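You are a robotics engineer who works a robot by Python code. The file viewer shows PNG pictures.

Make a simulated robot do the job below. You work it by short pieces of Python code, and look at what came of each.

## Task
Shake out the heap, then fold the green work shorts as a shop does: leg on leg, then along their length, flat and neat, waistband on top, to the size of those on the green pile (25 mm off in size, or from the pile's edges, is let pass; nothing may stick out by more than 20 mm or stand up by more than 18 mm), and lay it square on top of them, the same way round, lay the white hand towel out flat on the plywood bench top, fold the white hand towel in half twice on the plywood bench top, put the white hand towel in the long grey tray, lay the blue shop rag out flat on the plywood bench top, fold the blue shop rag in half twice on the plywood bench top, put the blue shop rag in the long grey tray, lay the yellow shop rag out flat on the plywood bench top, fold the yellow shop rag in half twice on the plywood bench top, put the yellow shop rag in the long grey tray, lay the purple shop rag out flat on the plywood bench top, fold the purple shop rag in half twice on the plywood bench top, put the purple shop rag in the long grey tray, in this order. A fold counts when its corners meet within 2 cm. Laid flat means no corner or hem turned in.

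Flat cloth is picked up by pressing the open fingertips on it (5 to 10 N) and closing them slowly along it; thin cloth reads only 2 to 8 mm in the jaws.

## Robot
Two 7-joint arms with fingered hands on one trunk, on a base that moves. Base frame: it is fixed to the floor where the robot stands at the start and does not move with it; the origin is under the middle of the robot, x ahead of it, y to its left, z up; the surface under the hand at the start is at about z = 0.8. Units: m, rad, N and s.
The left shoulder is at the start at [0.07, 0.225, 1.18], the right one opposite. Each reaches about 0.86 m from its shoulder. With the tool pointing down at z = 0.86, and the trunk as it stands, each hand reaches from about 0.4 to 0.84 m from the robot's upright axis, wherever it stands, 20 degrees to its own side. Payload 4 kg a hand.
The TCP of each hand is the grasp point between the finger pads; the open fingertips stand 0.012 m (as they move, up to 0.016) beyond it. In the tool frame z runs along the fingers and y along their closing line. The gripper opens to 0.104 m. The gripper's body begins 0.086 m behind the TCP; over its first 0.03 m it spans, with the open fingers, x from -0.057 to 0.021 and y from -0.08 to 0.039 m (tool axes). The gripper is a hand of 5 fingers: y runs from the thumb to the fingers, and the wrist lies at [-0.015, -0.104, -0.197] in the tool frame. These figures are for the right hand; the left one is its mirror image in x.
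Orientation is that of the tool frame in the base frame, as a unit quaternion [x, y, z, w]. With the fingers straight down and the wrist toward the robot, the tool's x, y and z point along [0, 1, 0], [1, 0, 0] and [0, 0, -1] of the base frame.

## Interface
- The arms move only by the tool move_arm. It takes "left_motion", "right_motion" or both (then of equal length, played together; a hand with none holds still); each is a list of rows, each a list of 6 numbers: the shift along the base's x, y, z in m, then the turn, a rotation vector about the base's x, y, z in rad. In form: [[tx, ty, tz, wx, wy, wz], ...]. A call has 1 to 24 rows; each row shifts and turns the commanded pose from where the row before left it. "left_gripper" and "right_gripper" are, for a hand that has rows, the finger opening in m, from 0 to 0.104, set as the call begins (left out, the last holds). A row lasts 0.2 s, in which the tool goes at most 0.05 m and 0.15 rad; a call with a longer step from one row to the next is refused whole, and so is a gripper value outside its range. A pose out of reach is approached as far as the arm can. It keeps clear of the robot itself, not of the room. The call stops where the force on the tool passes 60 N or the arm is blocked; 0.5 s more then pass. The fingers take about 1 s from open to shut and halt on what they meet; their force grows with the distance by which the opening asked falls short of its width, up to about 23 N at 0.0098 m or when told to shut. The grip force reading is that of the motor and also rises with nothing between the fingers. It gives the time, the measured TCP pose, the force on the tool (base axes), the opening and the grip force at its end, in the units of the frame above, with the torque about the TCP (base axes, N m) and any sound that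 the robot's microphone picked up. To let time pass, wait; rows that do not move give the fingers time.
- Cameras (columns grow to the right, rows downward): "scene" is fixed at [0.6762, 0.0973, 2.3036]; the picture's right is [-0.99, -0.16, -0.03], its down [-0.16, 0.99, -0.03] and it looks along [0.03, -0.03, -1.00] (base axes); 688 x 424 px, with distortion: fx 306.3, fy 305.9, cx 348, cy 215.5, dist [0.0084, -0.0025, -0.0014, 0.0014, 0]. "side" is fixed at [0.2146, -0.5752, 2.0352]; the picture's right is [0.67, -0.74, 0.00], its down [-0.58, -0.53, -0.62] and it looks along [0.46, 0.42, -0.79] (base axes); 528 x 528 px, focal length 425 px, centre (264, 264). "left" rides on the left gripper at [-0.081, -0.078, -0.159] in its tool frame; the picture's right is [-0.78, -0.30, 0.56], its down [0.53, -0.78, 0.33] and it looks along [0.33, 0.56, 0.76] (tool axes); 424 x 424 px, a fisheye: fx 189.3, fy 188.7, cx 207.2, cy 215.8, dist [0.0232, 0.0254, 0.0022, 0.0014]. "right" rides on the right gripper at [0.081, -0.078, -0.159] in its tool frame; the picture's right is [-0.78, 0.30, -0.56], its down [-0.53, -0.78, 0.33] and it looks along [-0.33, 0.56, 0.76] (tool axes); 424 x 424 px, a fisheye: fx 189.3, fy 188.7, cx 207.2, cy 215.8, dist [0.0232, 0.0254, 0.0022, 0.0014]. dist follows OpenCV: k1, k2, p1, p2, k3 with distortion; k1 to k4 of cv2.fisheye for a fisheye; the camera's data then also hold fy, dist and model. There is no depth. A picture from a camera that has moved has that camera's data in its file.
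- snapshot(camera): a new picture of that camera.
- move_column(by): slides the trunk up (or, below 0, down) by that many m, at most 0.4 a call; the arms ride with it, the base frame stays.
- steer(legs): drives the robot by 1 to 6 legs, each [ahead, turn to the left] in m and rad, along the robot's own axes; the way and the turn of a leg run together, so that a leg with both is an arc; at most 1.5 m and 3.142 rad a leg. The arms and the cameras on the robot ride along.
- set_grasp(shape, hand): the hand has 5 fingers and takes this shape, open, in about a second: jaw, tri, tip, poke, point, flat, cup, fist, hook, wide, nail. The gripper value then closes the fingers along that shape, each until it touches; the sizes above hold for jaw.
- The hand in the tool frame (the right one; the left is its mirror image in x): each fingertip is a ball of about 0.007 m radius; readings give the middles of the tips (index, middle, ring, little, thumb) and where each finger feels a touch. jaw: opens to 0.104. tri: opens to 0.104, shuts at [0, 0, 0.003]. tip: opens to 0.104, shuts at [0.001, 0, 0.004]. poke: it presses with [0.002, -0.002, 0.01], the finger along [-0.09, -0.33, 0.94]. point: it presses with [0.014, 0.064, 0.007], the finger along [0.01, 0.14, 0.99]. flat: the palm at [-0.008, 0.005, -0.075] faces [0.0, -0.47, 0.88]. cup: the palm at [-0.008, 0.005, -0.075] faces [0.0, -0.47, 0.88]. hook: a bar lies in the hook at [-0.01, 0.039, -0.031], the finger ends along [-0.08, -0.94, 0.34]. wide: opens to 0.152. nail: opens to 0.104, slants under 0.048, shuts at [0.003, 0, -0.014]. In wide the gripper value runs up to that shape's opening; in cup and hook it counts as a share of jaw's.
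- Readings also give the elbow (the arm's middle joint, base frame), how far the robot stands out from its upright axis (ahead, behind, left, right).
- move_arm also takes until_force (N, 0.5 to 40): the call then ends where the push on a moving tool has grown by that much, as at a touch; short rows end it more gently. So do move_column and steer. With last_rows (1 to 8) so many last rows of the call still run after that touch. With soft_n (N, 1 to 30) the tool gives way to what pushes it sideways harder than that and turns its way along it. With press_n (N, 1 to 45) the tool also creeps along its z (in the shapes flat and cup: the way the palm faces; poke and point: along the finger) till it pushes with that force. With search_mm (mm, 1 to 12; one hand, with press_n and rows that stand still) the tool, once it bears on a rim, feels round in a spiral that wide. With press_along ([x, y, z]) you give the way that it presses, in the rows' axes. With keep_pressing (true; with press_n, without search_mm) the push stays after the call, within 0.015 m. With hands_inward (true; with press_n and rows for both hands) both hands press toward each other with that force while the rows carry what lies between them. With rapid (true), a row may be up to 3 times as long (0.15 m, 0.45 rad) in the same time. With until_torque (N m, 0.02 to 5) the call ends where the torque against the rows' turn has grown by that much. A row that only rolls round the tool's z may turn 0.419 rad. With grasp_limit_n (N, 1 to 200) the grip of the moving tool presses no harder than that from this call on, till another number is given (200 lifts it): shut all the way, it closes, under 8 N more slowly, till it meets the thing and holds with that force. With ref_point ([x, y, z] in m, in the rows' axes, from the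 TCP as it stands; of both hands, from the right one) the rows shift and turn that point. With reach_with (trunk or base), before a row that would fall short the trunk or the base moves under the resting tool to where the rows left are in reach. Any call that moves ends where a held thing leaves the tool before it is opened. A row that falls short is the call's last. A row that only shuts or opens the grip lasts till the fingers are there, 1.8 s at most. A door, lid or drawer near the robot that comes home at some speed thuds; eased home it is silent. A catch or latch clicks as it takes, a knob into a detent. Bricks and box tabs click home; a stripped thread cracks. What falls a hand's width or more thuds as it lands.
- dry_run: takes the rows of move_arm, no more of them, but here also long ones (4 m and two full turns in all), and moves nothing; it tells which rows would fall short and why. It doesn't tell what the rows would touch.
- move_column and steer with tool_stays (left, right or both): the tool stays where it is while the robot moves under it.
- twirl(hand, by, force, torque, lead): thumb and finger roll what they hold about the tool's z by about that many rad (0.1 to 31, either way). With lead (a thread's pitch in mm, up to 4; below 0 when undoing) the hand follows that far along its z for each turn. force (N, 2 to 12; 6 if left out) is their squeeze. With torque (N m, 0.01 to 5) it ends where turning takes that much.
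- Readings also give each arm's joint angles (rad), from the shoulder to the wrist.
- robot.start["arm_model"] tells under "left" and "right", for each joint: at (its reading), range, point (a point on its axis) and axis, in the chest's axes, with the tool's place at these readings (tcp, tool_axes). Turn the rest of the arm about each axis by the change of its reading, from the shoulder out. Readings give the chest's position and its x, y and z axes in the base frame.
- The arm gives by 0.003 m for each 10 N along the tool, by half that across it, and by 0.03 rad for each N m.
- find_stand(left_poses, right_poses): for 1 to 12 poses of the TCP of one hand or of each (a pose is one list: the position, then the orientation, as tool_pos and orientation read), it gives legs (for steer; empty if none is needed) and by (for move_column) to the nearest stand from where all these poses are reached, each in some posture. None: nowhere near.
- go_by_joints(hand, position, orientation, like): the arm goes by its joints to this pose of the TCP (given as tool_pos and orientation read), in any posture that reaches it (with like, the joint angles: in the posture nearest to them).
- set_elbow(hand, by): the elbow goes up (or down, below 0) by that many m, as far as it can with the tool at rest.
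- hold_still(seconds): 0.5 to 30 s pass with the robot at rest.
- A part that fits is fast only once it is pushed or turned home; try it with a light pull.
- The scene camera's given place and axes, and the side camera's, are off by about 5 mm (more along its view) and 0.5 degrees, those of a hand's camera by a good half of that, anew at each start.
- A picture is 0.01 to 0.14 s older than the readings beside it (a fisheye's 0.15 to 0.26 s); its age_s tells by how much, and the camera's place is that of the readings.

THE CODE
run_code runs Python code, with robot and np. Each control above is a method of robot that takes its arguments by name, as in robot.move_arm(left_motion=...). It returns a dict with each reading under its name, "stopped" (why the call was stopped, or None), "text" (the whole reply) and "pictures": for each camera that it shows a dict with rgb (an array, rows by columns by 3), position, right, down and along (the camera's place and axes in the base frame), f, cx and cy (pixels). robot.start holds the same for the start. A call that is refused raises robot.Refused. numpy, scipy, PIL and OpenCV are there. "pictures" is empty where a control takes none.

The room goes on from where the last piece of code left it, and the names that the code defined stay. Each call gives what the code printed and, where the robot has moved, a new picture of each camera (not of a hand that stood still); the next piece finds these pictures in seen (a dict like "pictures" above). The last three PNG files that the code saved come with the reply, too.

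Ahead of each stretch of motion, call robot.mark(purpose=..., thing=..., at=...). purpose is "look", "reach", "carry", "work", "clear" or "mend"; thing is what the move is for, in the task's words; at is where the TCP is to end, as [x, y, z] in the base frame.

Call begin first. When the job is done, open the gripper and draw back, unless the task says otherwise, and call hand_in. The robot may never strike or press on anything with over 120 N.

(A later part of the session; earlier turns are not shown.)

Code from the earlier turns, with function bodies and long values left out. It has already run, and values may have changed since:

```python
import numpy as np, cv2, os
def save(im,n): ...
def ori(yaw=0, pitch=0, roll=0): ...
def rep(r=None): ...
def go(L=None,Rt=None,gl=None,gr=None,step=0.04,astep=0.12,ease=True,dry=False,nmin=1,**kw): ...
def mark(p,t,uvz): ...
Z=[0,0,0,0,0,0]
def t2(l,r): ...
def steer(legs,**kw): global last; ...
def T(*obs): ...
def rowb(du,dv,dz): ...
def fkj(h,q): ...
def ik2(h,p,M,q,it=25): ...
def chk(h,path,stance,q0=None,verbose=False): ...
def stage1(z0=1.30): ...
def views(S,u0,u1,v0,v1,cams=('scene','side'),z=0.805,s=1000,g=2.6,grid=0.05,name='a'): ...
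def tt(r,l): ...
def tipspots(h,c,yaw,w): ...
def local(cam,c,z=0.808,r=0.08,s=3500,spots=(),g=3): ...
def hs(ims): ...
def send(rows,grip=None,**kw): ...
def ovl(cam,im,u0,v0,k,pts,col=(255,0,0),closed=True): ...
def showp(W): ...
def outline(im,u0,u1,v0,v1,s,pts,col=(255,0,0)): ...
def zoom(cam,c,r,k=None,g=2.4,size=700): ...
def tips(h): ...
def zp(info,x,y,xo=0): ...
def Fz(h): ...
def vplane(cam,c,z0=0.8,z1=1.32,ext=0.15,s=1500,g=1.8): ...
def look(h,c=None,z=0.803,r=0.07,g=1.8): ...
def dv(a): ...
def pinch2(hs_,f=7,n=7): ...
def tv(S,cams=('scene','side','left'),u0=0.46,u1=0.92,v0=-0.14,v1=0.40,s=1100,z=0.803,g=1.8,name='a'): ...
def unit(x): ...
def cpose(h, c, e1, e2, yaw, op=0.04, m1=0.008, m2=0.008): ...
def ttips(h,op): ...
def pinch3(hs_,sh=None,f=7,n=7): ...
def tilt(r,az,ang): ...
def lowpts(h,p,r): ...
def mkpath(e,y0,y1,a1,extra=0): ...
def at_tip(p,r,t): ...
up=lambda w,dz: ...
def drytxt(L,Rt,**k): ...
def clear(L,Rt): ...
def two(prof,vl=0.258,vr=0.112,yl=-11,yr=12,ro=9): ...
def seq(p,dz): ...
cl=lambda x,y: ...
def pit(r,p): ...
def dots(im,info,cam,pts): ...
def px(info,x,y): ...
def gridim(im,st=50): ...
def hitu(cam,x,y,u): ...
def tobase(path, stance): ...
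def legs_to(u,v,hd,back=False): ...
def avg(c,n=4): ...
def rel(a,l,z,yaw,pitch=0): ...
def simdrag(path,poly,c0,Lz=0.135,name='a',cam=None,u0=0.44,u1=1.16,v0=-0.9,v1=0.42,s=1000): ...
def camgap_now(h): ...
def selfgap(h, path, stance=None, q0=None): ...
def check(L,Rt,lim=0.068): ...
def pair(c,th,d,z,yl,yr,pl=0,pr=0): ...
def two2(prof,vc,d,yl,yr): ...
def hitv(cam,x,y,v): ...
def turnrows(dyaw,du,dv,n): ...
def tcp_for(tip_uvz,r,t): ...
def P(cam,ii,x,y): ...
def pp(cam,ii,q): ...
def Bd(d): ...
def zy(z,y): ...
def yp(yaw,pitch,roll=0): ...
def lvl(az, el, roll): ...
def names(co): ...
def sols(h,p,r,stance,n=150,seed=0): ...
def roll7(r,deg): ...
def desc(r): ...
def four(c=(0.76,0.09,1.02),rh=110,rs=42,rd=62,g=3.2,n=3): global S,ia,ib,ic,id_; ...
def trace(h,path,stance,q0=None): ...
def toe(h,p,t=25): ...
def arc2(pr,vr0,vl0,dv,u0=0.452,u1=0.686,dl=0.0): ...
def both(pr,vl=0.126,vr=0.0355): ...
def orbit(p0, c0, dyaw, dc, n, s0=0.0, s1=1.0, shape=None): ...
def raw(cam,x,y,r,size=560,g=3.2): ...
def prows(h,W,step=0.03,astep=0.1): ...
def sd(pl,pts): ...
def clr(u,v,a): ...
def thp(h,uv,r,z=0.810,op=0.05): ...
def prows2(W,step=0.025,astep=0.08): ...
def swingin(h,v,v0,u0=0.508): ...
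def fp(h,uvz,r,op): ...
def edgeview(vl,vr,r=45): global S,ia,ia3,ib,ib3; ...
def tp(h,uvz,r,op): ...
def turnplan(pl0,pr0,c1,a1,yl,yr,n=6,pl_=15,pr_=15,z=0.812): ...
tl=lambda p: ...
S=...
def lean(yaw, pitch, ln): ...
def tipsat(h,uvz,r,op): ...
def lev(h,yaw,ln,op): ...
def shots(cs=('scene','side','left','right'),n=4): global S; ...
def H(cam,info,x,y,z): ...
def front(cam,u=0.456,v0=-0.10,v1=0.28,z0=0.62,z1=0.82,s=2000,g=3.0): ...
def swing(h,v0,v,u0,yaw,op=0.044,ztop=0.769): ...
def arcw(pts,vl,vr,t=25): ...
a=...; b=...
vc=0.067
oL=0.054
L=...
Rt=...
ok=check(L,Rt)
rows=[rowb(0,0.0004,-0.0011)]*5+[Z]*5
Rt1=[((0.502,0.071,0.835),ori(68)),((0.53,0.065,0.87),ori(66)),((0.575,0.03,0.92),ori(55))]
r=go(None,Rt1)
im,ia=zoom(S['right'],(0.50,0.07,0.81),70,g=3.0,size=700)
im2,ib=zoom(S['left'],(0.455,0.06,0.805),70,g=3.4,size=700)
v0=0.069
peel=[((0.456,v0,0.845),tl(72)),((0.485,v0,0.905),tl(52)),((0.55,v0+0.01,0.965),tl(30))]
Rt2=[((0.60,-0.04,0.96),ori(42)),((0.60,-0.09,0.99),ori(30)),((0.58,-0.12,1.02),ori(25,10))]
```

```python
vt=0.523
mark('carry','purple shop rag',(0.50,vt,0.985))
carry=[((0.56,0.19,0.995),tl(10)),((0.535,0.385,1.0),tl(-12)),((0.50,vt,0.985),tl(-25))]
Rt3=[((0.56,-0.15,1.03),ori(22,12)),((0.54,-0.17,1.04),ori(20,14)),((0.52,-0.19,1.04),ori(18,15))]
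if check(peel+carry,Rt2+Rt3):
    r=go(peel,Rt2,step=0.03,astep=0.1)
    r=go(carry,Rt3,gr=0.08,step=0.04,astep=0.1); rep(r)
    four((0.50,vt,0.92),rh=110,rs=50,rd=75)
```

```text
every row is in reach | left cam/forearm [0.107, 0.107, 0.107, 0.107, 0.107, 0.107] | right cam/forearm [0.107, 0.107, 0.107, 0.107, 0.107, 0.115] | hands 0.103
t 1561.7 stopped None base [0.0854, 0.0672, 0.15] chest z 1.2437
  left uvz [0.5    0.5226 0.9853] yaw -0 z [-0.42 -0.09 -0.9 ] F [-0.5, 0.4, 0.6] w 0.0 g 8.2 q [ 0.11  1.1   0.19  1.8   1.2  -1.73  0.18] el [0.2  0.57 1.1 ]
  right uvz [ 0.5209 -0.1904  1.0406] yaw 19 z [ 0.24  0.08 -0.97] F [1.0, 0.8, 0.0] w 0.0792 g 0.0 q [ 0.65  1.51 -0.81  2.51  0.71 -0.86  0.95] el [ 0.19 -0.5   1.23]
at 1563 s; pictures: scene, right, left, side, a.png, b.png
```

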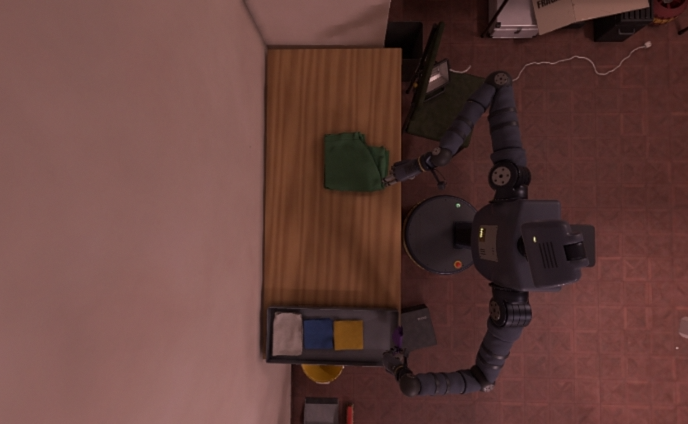

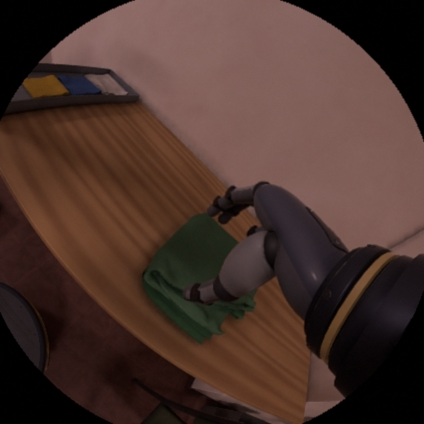

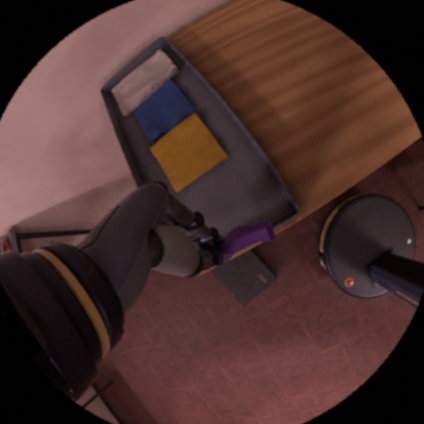

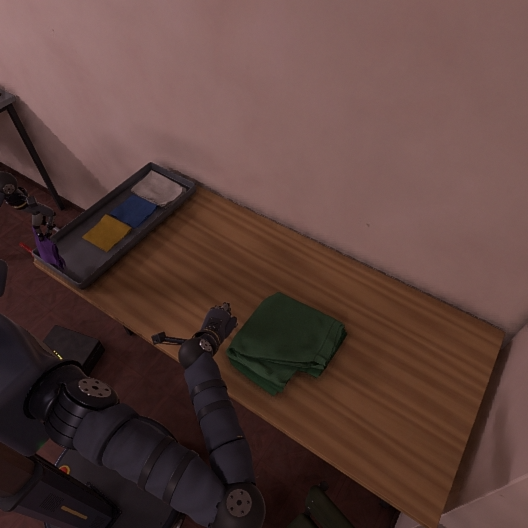

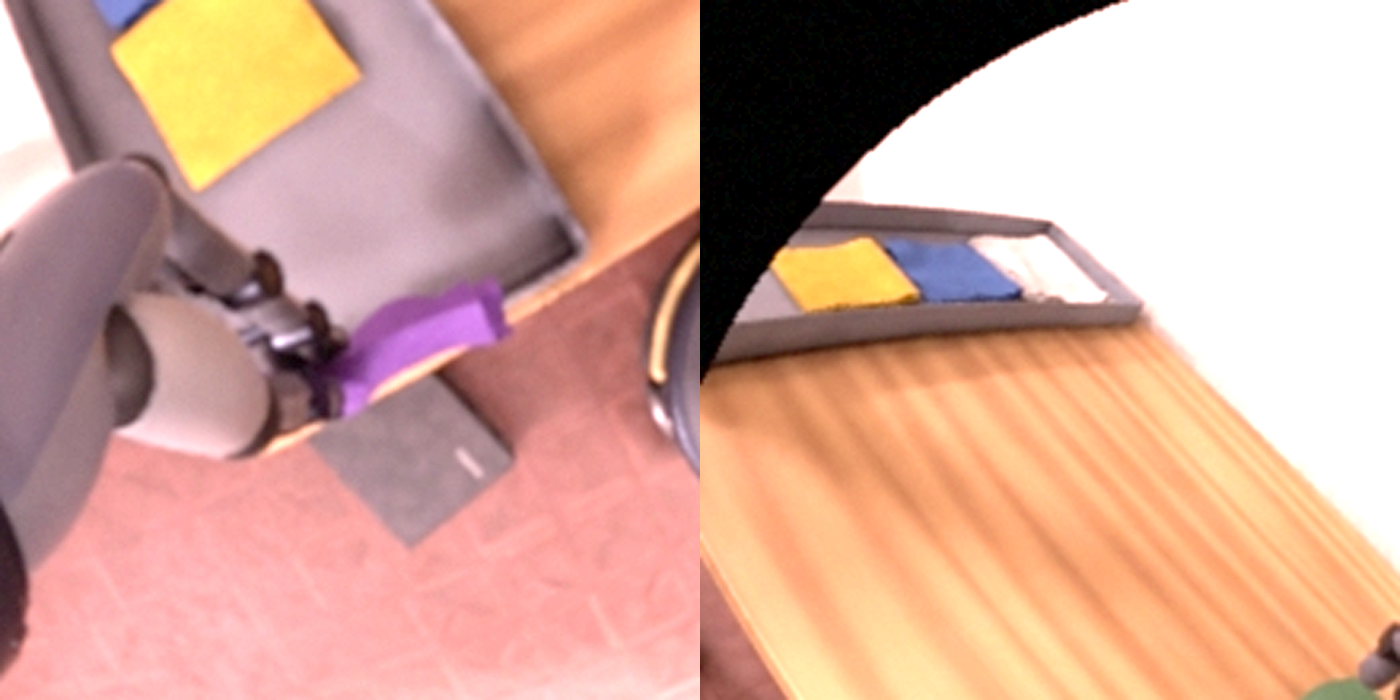

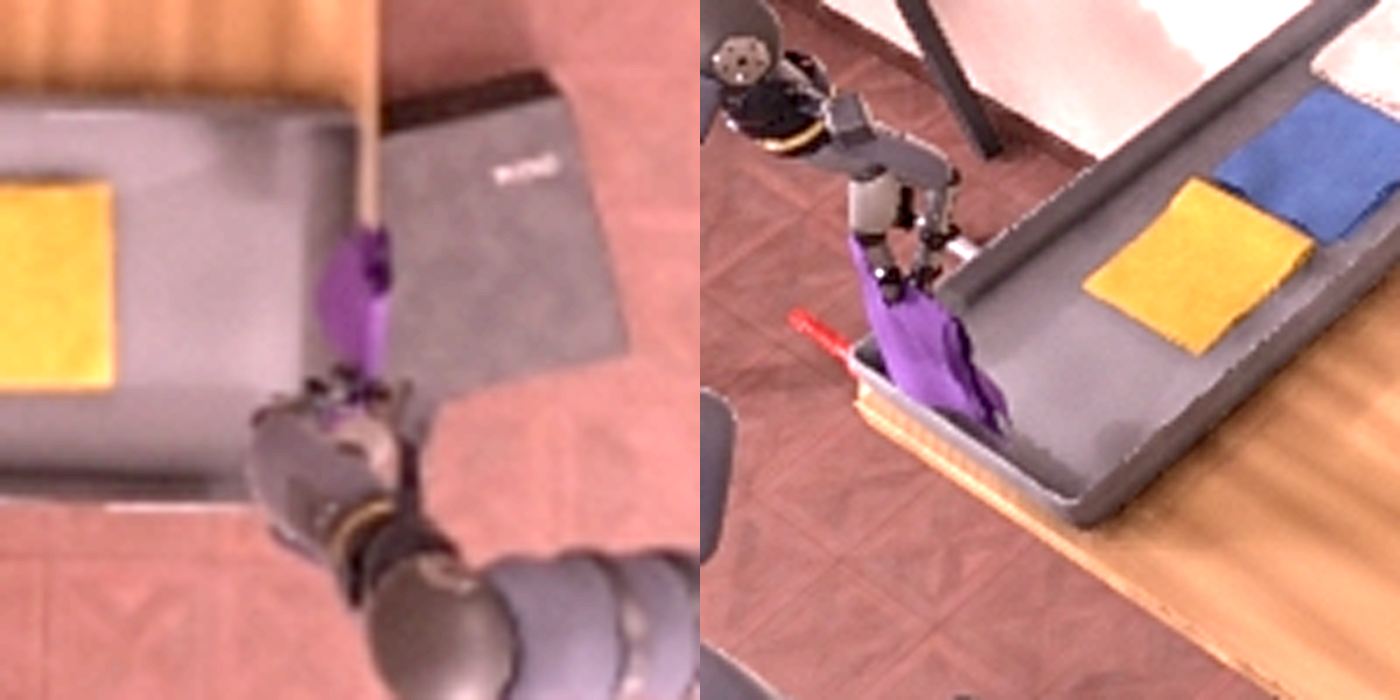

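```python
lay=[((0.45,vt,0.965),tl(-28)),((0.45,vt,0.928),tl(-33)),((0.488,vt,0.90),tl(-38)),((0.533,vt,0.878),tl(-42)),((0.573,vt,0.858),tl(-45)),((0.61,vt,0.843),tl(-45)),((0.622,vt,0.836),tl(-45))]
wd=[((0.64,vt,0.843),tl(-44)),((0.66,vt,0.858),tl(-39)),((0.675,vt,0.905),tl(-26))]
if check(lay+wd,None):
    mark('carry','purple shop rag',(0.622,vt,0.836))
    r=go(lay[:5],None,step=0.022,astep=0.08); rep(r)
    four((0.54,vt,0.84),rh=110,rs=45,rd=50)
```

```text
every row is in reach | left cam/forearm [0.107, 0.107, 0.107, 0.107, 0.106, 0.105, 0.105, 0.104, 0.105, 0.106] | hands 0.564
t 1566.3 stopped None base [0.0854, 0.0672, 0.15] chest z 1.2426
  left uvz [0.5725 0.5219 0.8589] yaw -0 z [-0.71 -0.08 -0.7 ] F [0.3, 0.7, -1.5] w 0.0 g 8.1 q [ 0.7   0.78 -0.42  1.03  0.91 -1.76 -0.05] el [0.33 0.51 1.07]
  right uvz [ 0.5212 -0.1903  1.0402] yaw 18 z [ 0.24  0.08 -0.97] F [-0.2, -0.9, -0.1] w 0.0792 g 0.0 q [ 0.65  1.51 -0.81  2.51  0.71 -0.87  0.96] el [ 0.2  -0.5   1.23]
at 1566 s; pictures: scene, left, side, a.png, b.png
```

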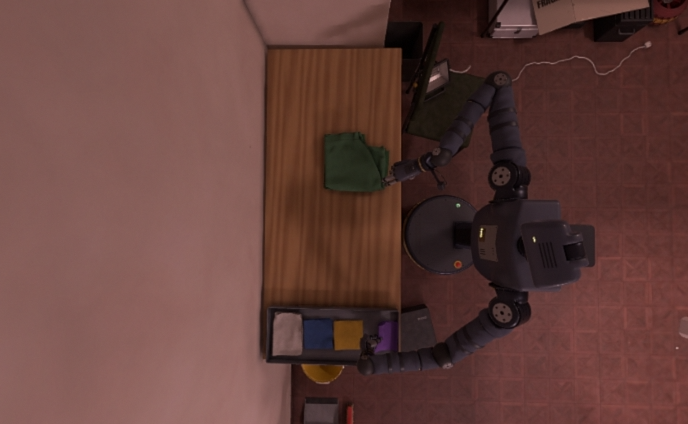

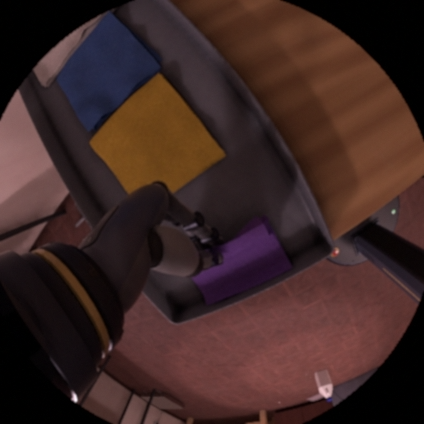

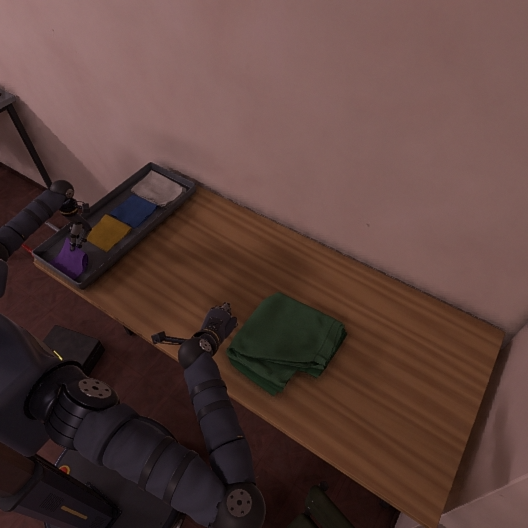

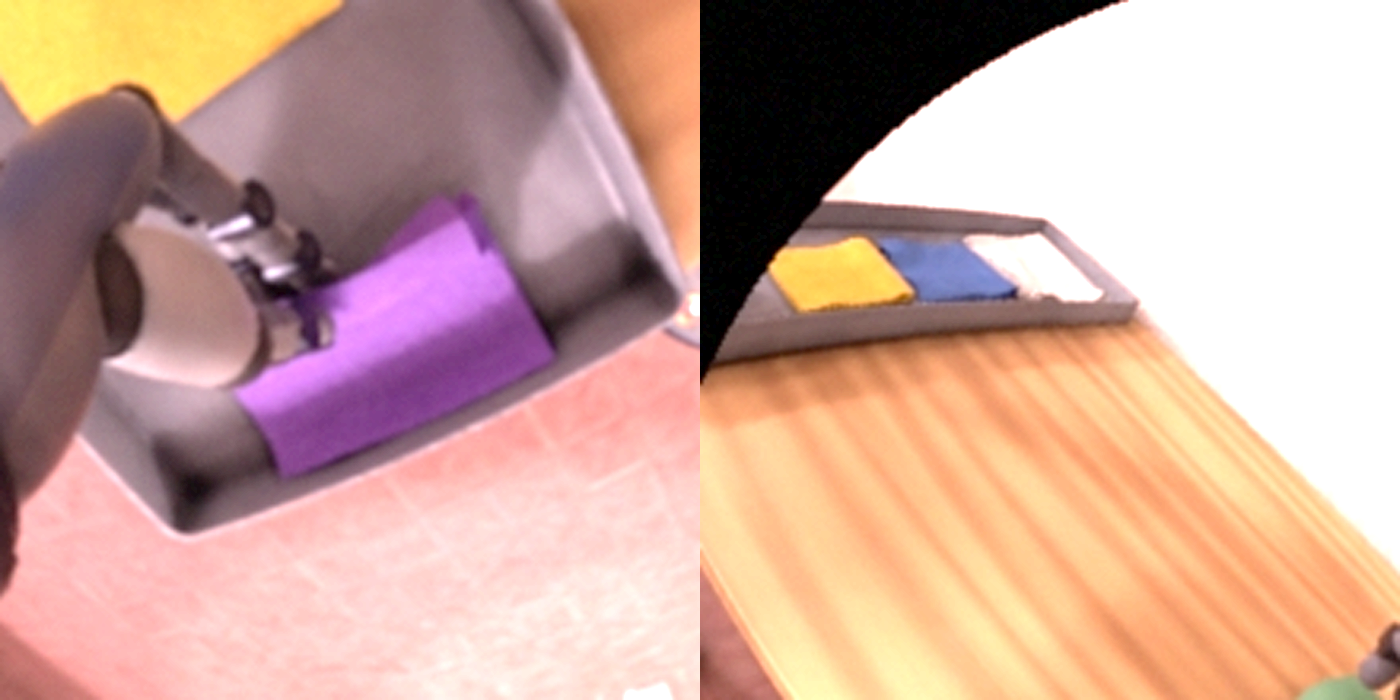

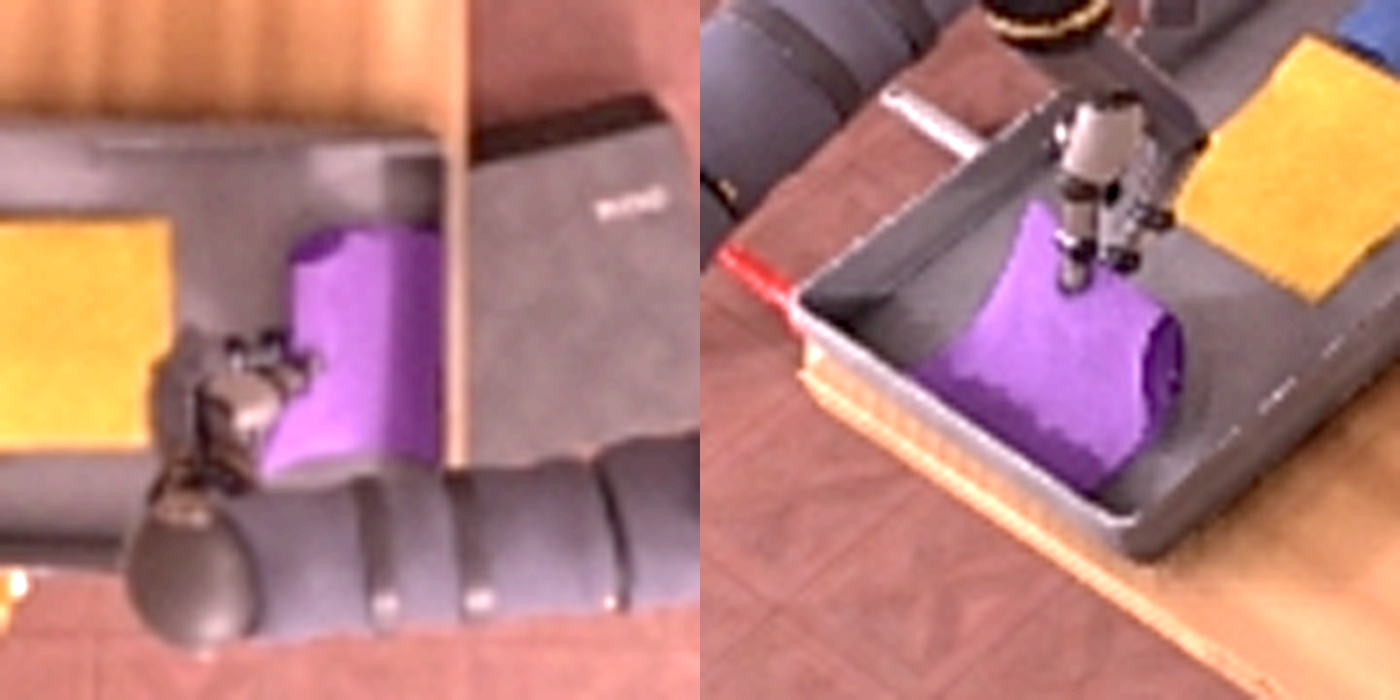

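```python
r=go(lay[5:],None,step=0.018,astep=0.08); rep(r); print(np.round(tips('left')[[0,1,4]],4).tolist())
four((0.58,vt,0.82),rh=110,rs=40,rd=42)
tv(S,('scene','left'),0.47,0.70,0.40,0.66,s=2600,z=0.81,g=2.8,name='c')
```

```text
t 1567.6 stopped None base [0.0854, 0.0672, 0.15] chest z 1.2426
  left uvz [0.6235 0.523  0.8373] yaw -0 z [-0.71 -0.09 -0.7 ] F [0.1, 0.2, 0.2] w 0.0 g 7.4 q [ 0.94  0.61 -0.51  0.58  0.8  -1.62 -0.21] el [0.4  0.46 1.1 ]
  right uvz [ 0.5228 -0.1916  1.0394] yaw 18 z [ 0.24  0.08 -0.97] F [-0.5, 0.3, -0.4] w 0.0792 g 0.1 q [ 0.65  1.51 -0.81  2.51  0.71 -0.87  0.96] el [ 0.2  -0.5   1.23]
[[0.6226, 0.5141, 0.8337], [0.6225, 0.5311, 0.8296], [0.6116, 0.5237, 0.8419]]
at 1568 s; pictures: scene, left, side, a.png, b.png, c.png
```

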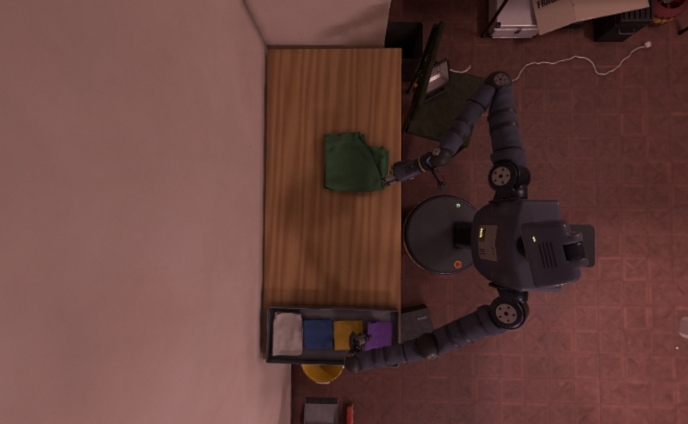

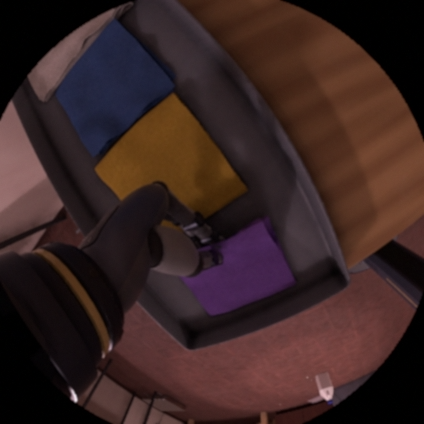

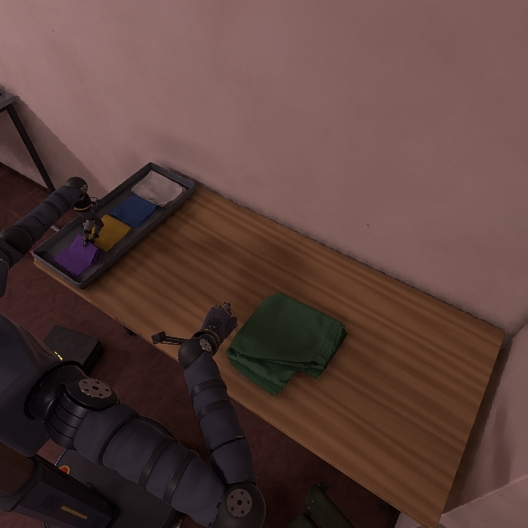

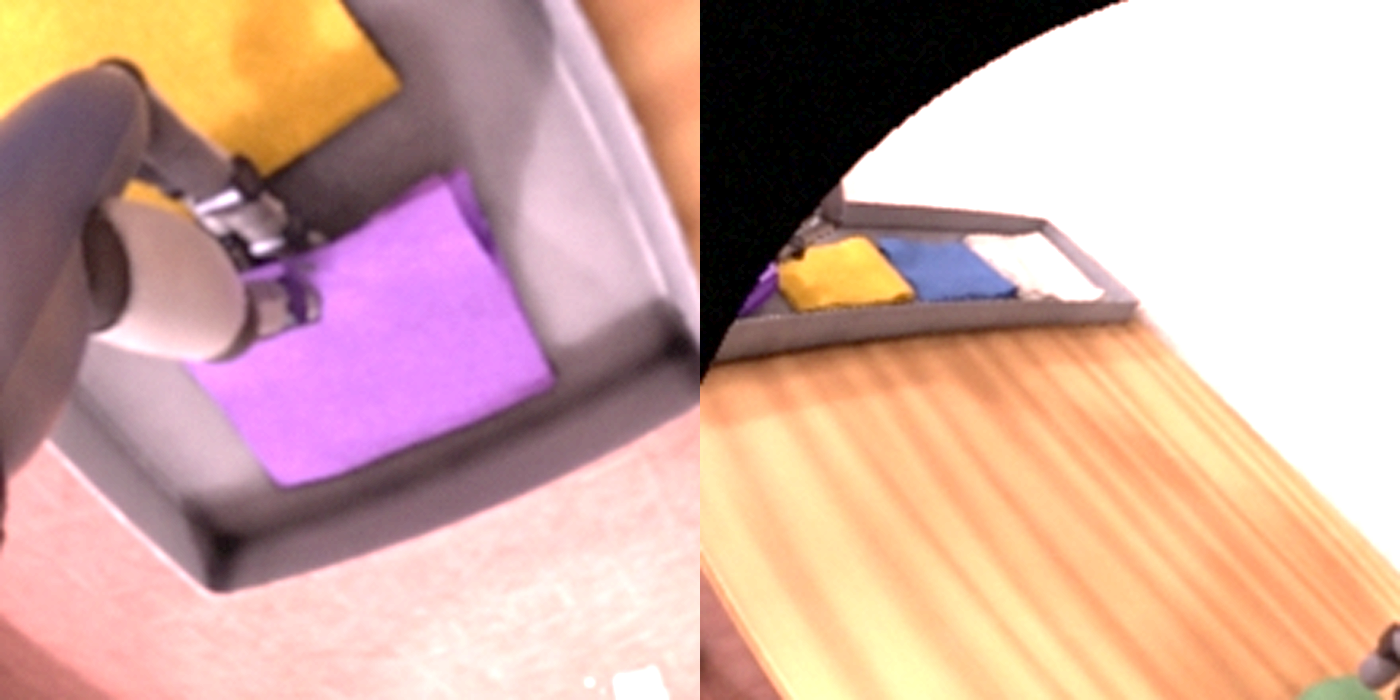

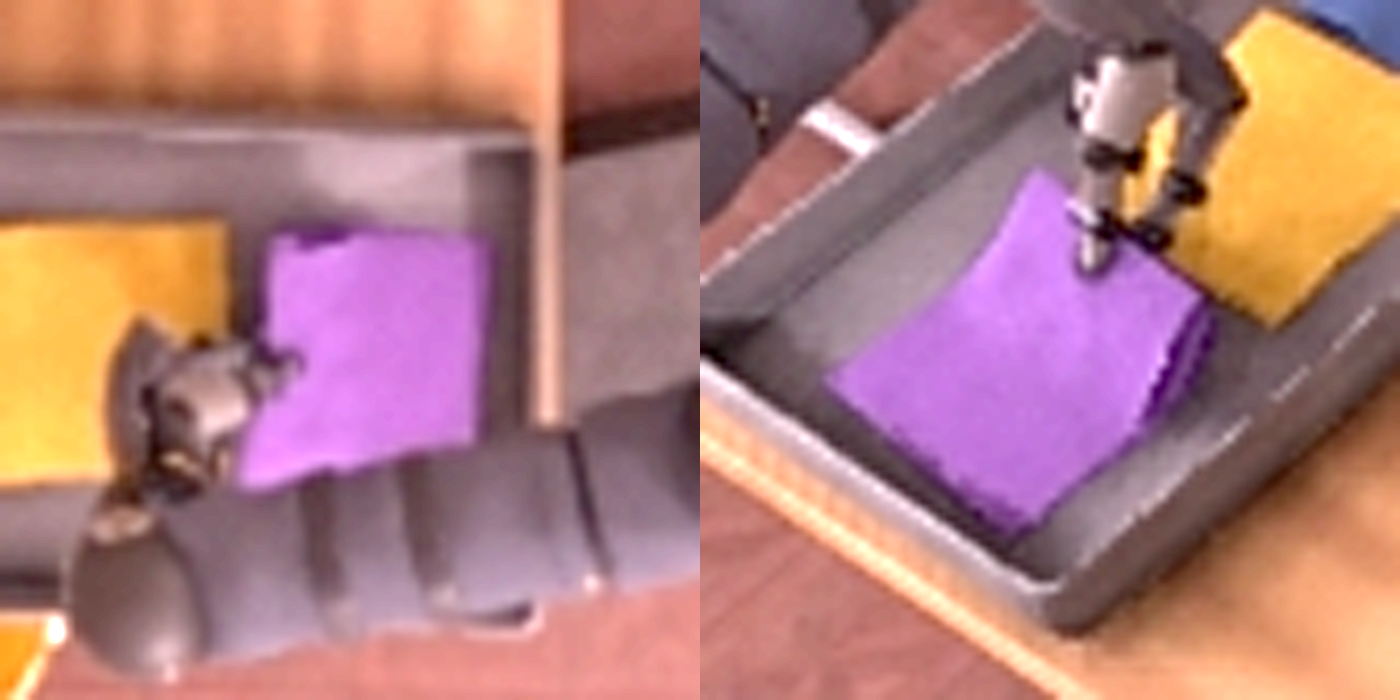

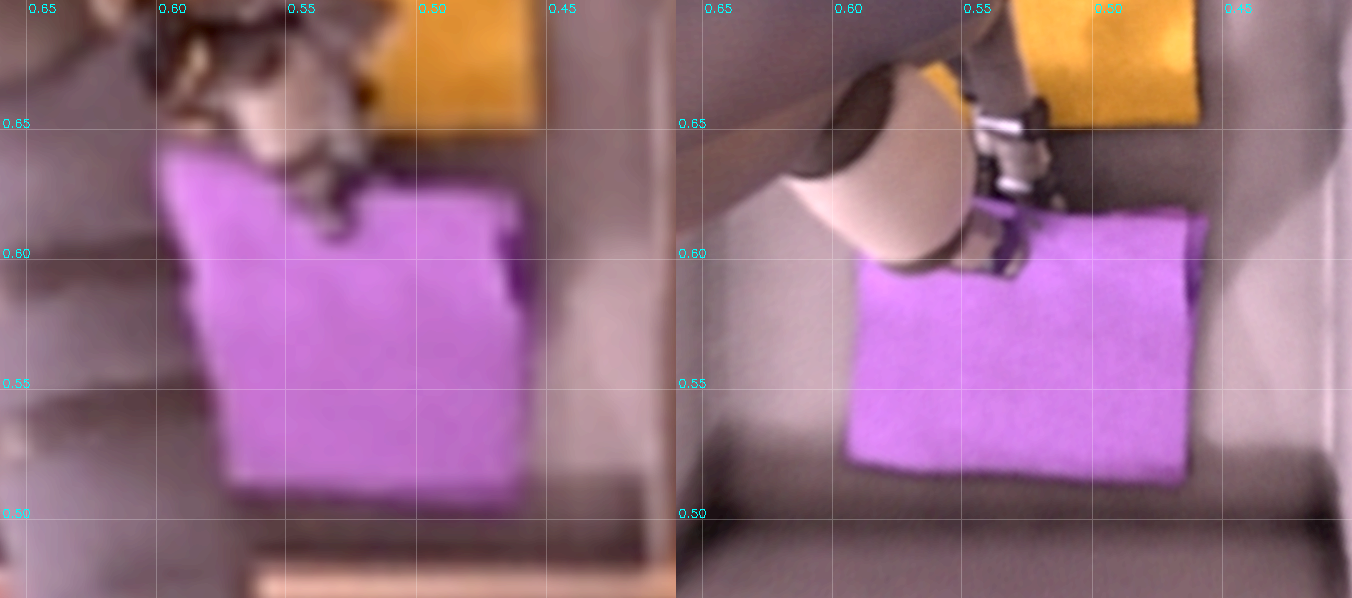

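```python
mark('clear','purple shop rag',(0.675,vt,0.905))
r=send({'left':[rowb(0,0,0.0004)]*4},{'left':0.026})
wd=[((0.639,vt,0.845),tl(-44)),((0.659,vt,0.860),tl(-39)),((0.675,vt,0.905),tl(-26))]
r=go(wd,None,step=0.016,astep=0.08); rep(r)
shots()
tv(S,('scene','left','side'),0.47,0.84,0.40,0.66,s=2400,z=0.81,g=2.8,name='c')
im,ia=zoom(S['left'],(0.57,0.52,0.81),75,g=2.8,size=900); im2,ib=zoom(S['side'],(0.58,0.52,0.81),36,g=2.8,size=900); save(hs([im,im2]),'a')
```

```text
t 1571.3 stopped None base [0.0854, 0.0672, 0.15] chest z 1.2425
  left uvz [0.6756 0.5243 0.9056] yaw -0 z [-0.44 -0.08 -0.89] F [0.2, 0.2, -0.3] w 0.0276 g 0.0 q [ 0.86  0.72 -0.38  0.96  0.86 -1.55 -0.1 ] el [0.36 0.49 1.09]
  right uvz [ 0.5228 -0.1916  1.0394] yaw 18 z [ 0.24  0.08 -0.97] F [0.5, -0.4, 0.2] w 0.0792 g 0.2 q [ 0.65  1.51 -0.81  2.51  0.71 -0.87  0.96] el [ 0.2  -0.5   1.23]
at 1571 s; pictures: scene, left, side, c.png, a.png
```

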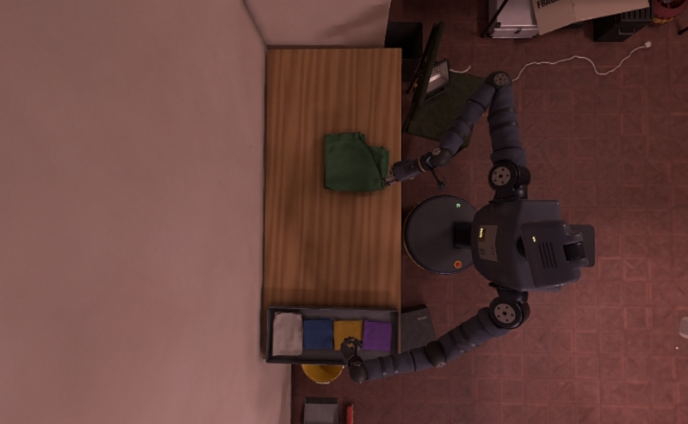

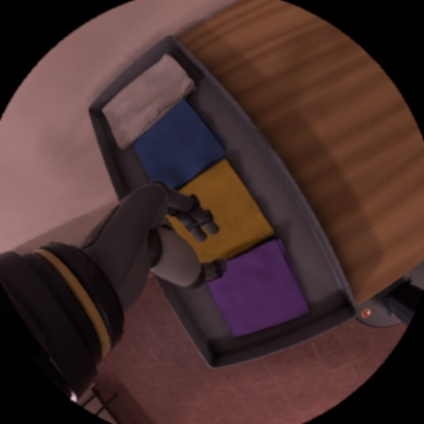

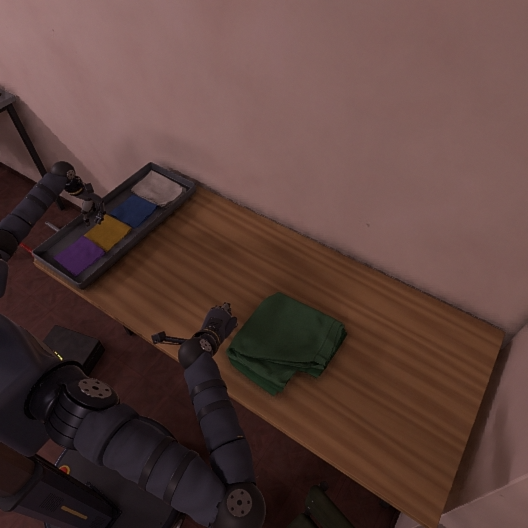

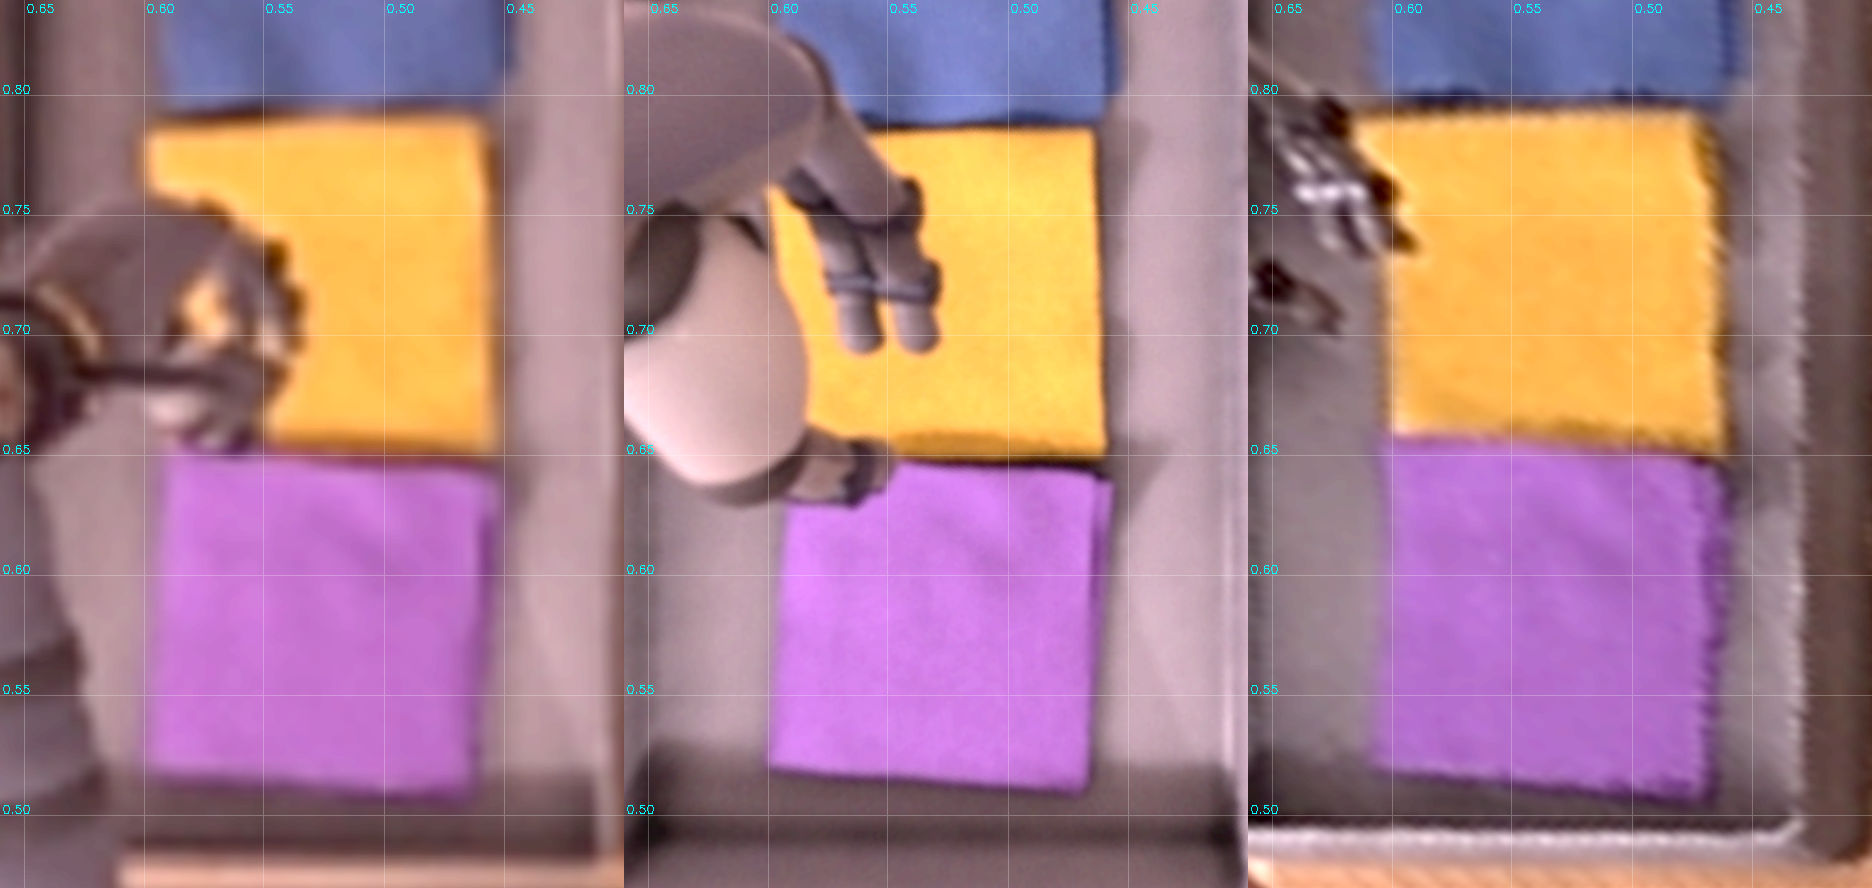

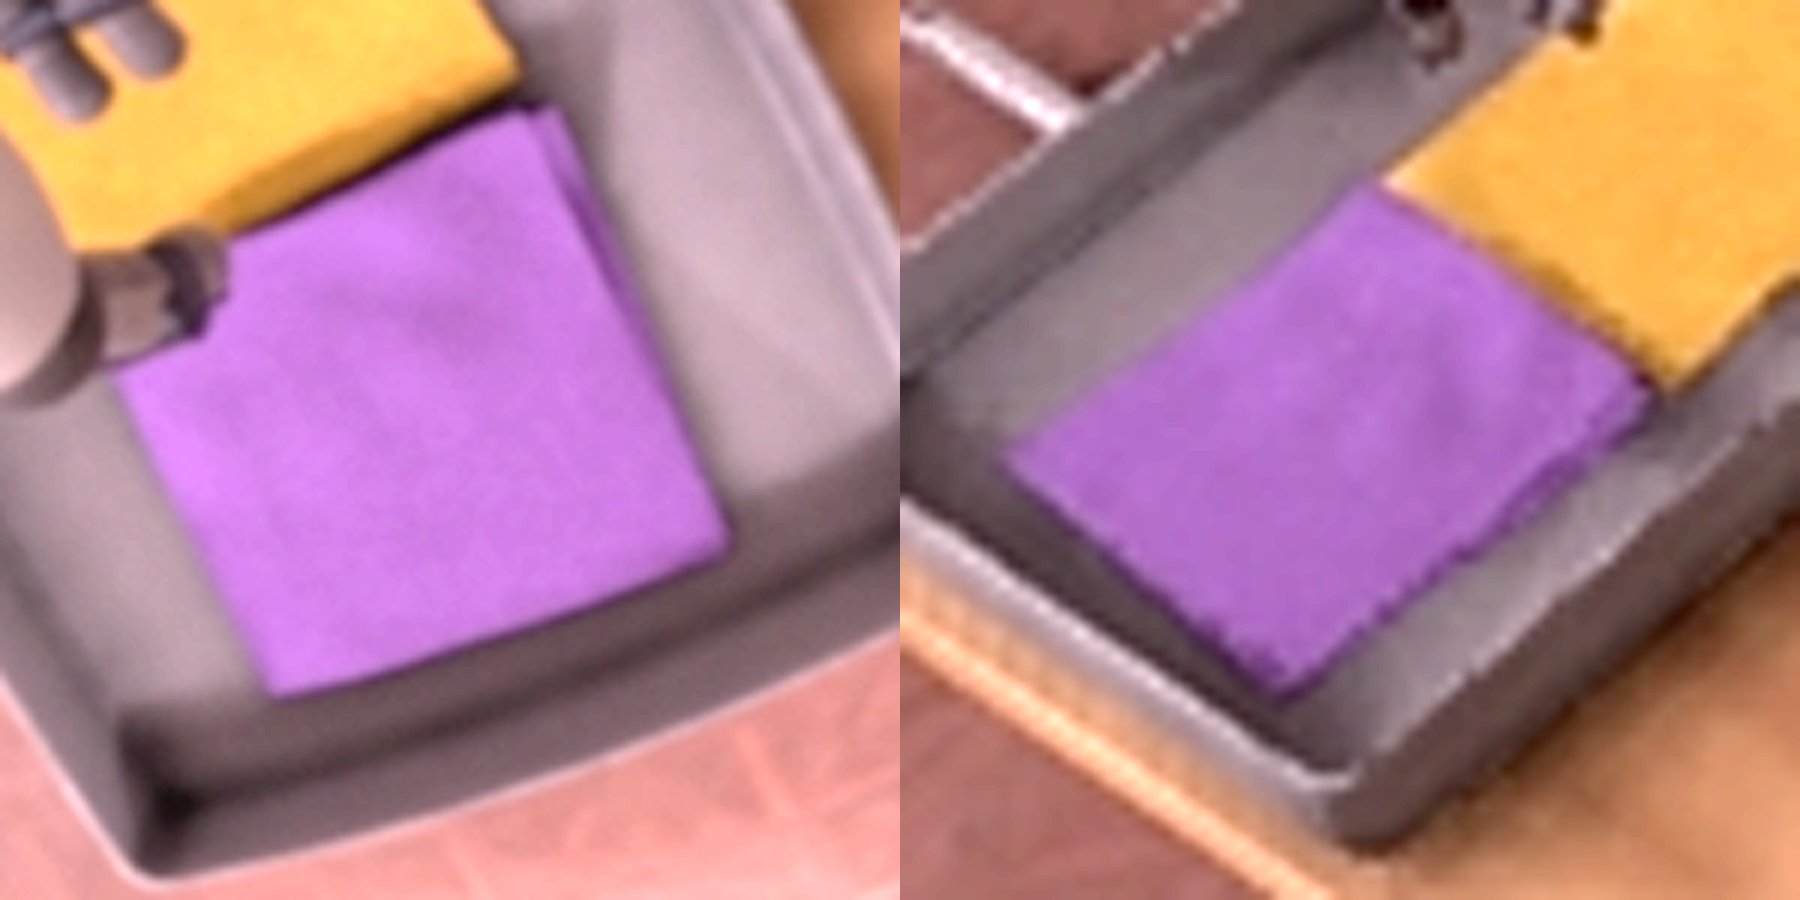

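```python
L=[((0.66,0.47,0.97),tl(-10)),((0.58,0.33,1.03),tl(12))]
print(check(L,None))
```

```text
every row is in reach | left cam/forearm [0.107, 0.107] | hands 0.374
True
at 1571 s; pictures: scene, side
```

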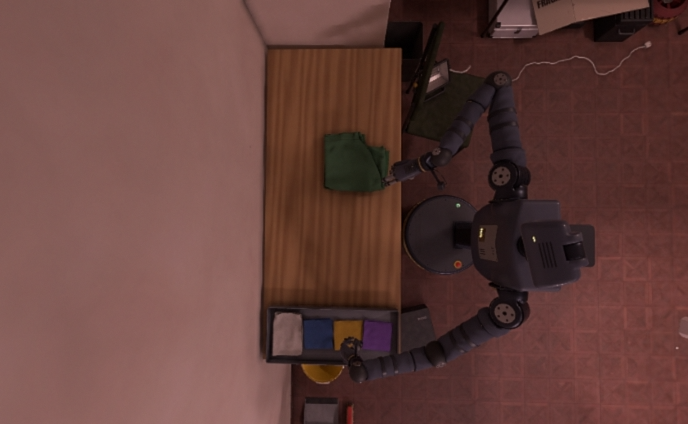

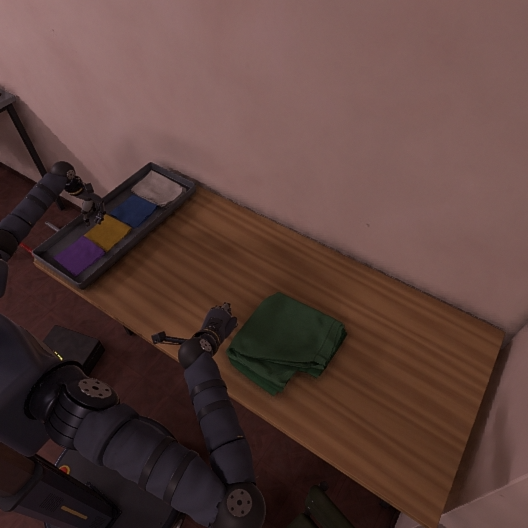

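```python
mark('clear','purple shop rag',(0.58,0.33,1.03))
r=go(L,None,gl=0.08)
rep(r)
shots()
```

```text
t 1573.3 stopped None base [0.0854, 0.0672, 0.15] chest z 1.243
  left uvz [0.5801 0.3304 1.0303] yaw 0 z [ 0.21 -0.09 -0.97] F [-0.3, -0.1, -0.1] w 0.0798 g 0.1 q [ 0.23  0.85 -0.1   2.33  0.63 -1.43  0.65] el [0.23 0.52 1.03]
  right uvz [ 0.5226 -0.1913  1.0396] yaw 18 z [ 0.24  0.08 -0.97] F [0.1, 0.5, 0.9] w 0.0792 g 0.0 q [ 0.65  1.51 -0.81  2.51  0.71 -0.87  0.96] el [ 0.2  -0.5   1.22]
at 1573 s; pictures: scene, left, side
```

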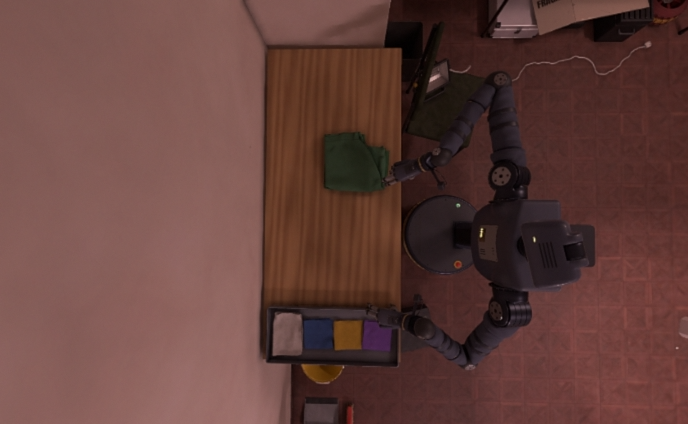

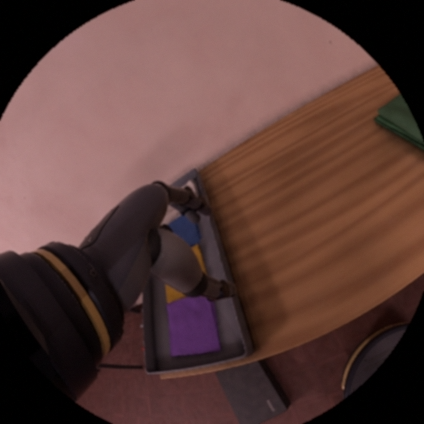

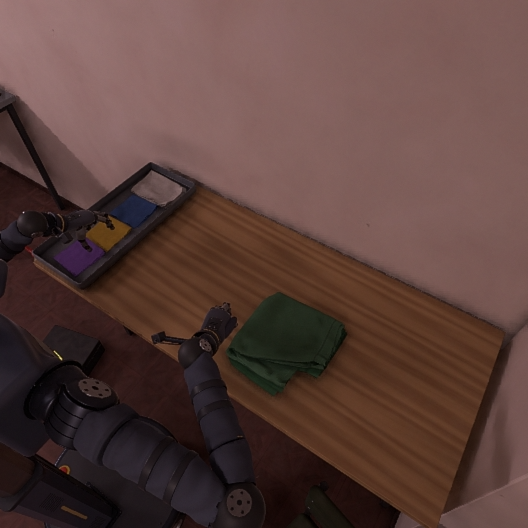

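```python
shots()
a=hs([zoom(S['scene'],(0.8,0.52,0.81),0.38,g=1.6,size=640),zoom(S['side'],(0.8,0.52,0.81),0.38,g=1.6,size=640)])
save(a,'a')
b=hs([zoom(S['scene'],(0.69,-0.3,0.85),0.24,g=2.0,size=640),zoom(S['side'],(0.69,-0.3,0.85),0.24,g=2.0,size=640)])
save(b,'b')
```

```text
Traceback (most recent call last):
  File "code610", line 2, in <module>
    a=hs([zoom(S['scene'],(0.8,0.52,0.81),0.38,g=1.6,size=640),zoom(S['side'],(0.8,0.52,0.81),0.38,g=1.6,size=640)])
          ~~~~^^^^^^^^^^^^^^^^^^^^^^^^^^^^^^^^^^^^^^^^^^^^^^^^
  File "code102", line 4, in zoom
    return crop(cam,u0,v0,u0+2*r,v0+2*r,size/(2*r),g=g),(u0,v0,size/(2*r))
           ~~~~^^^^^^^^^^^^^^^^^^^^^^^^^^^^^^^^^^^^^^^^
  File "code2", line 67, in crop
    return bright(cv2.resize(np.ascontiguousarray(cam['rgb'][v0:v1,u0:u1]),None,fx=k,fy=k,interpolation=cv2.INTER_CUBIC),g)
                                                  ~~~~~~~~~~^^^^^^^^^^^^^
TypeError: slice indices must be integers or None or have an __index__ method
at 1573 s; pictures: none, as the robot has not moved
```

```python
a=hs([zoom(S['scene'],(0.8,0.52,0.81),76,g=1.6,size=640)[0],zoom(S['side'],(0.8,0.52,0.81),92,g=1.6,size=640)[0]])
save(a,'a')
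b=hs([zoom(S['scene'],(0.69,-0.3,0.85),48,g=2.0,size=640)[0],zoom(S['side'],(0.69,-0.3,0.85),76,g=2.0,size=640)[0]])
save(b,'b')
st=robot.start['pictures']
c=hs([zoom(st['scene'],(0.69,-0.3,0.85),48,g=2.0,size=640)[0],zoom(st['side'],(0.69,-0.3,0.85),76,g=2.0,size=640)[0]])
save(c,'c')
```

```text
at 1573 s; pictures: a.png, b.png, c.png
```

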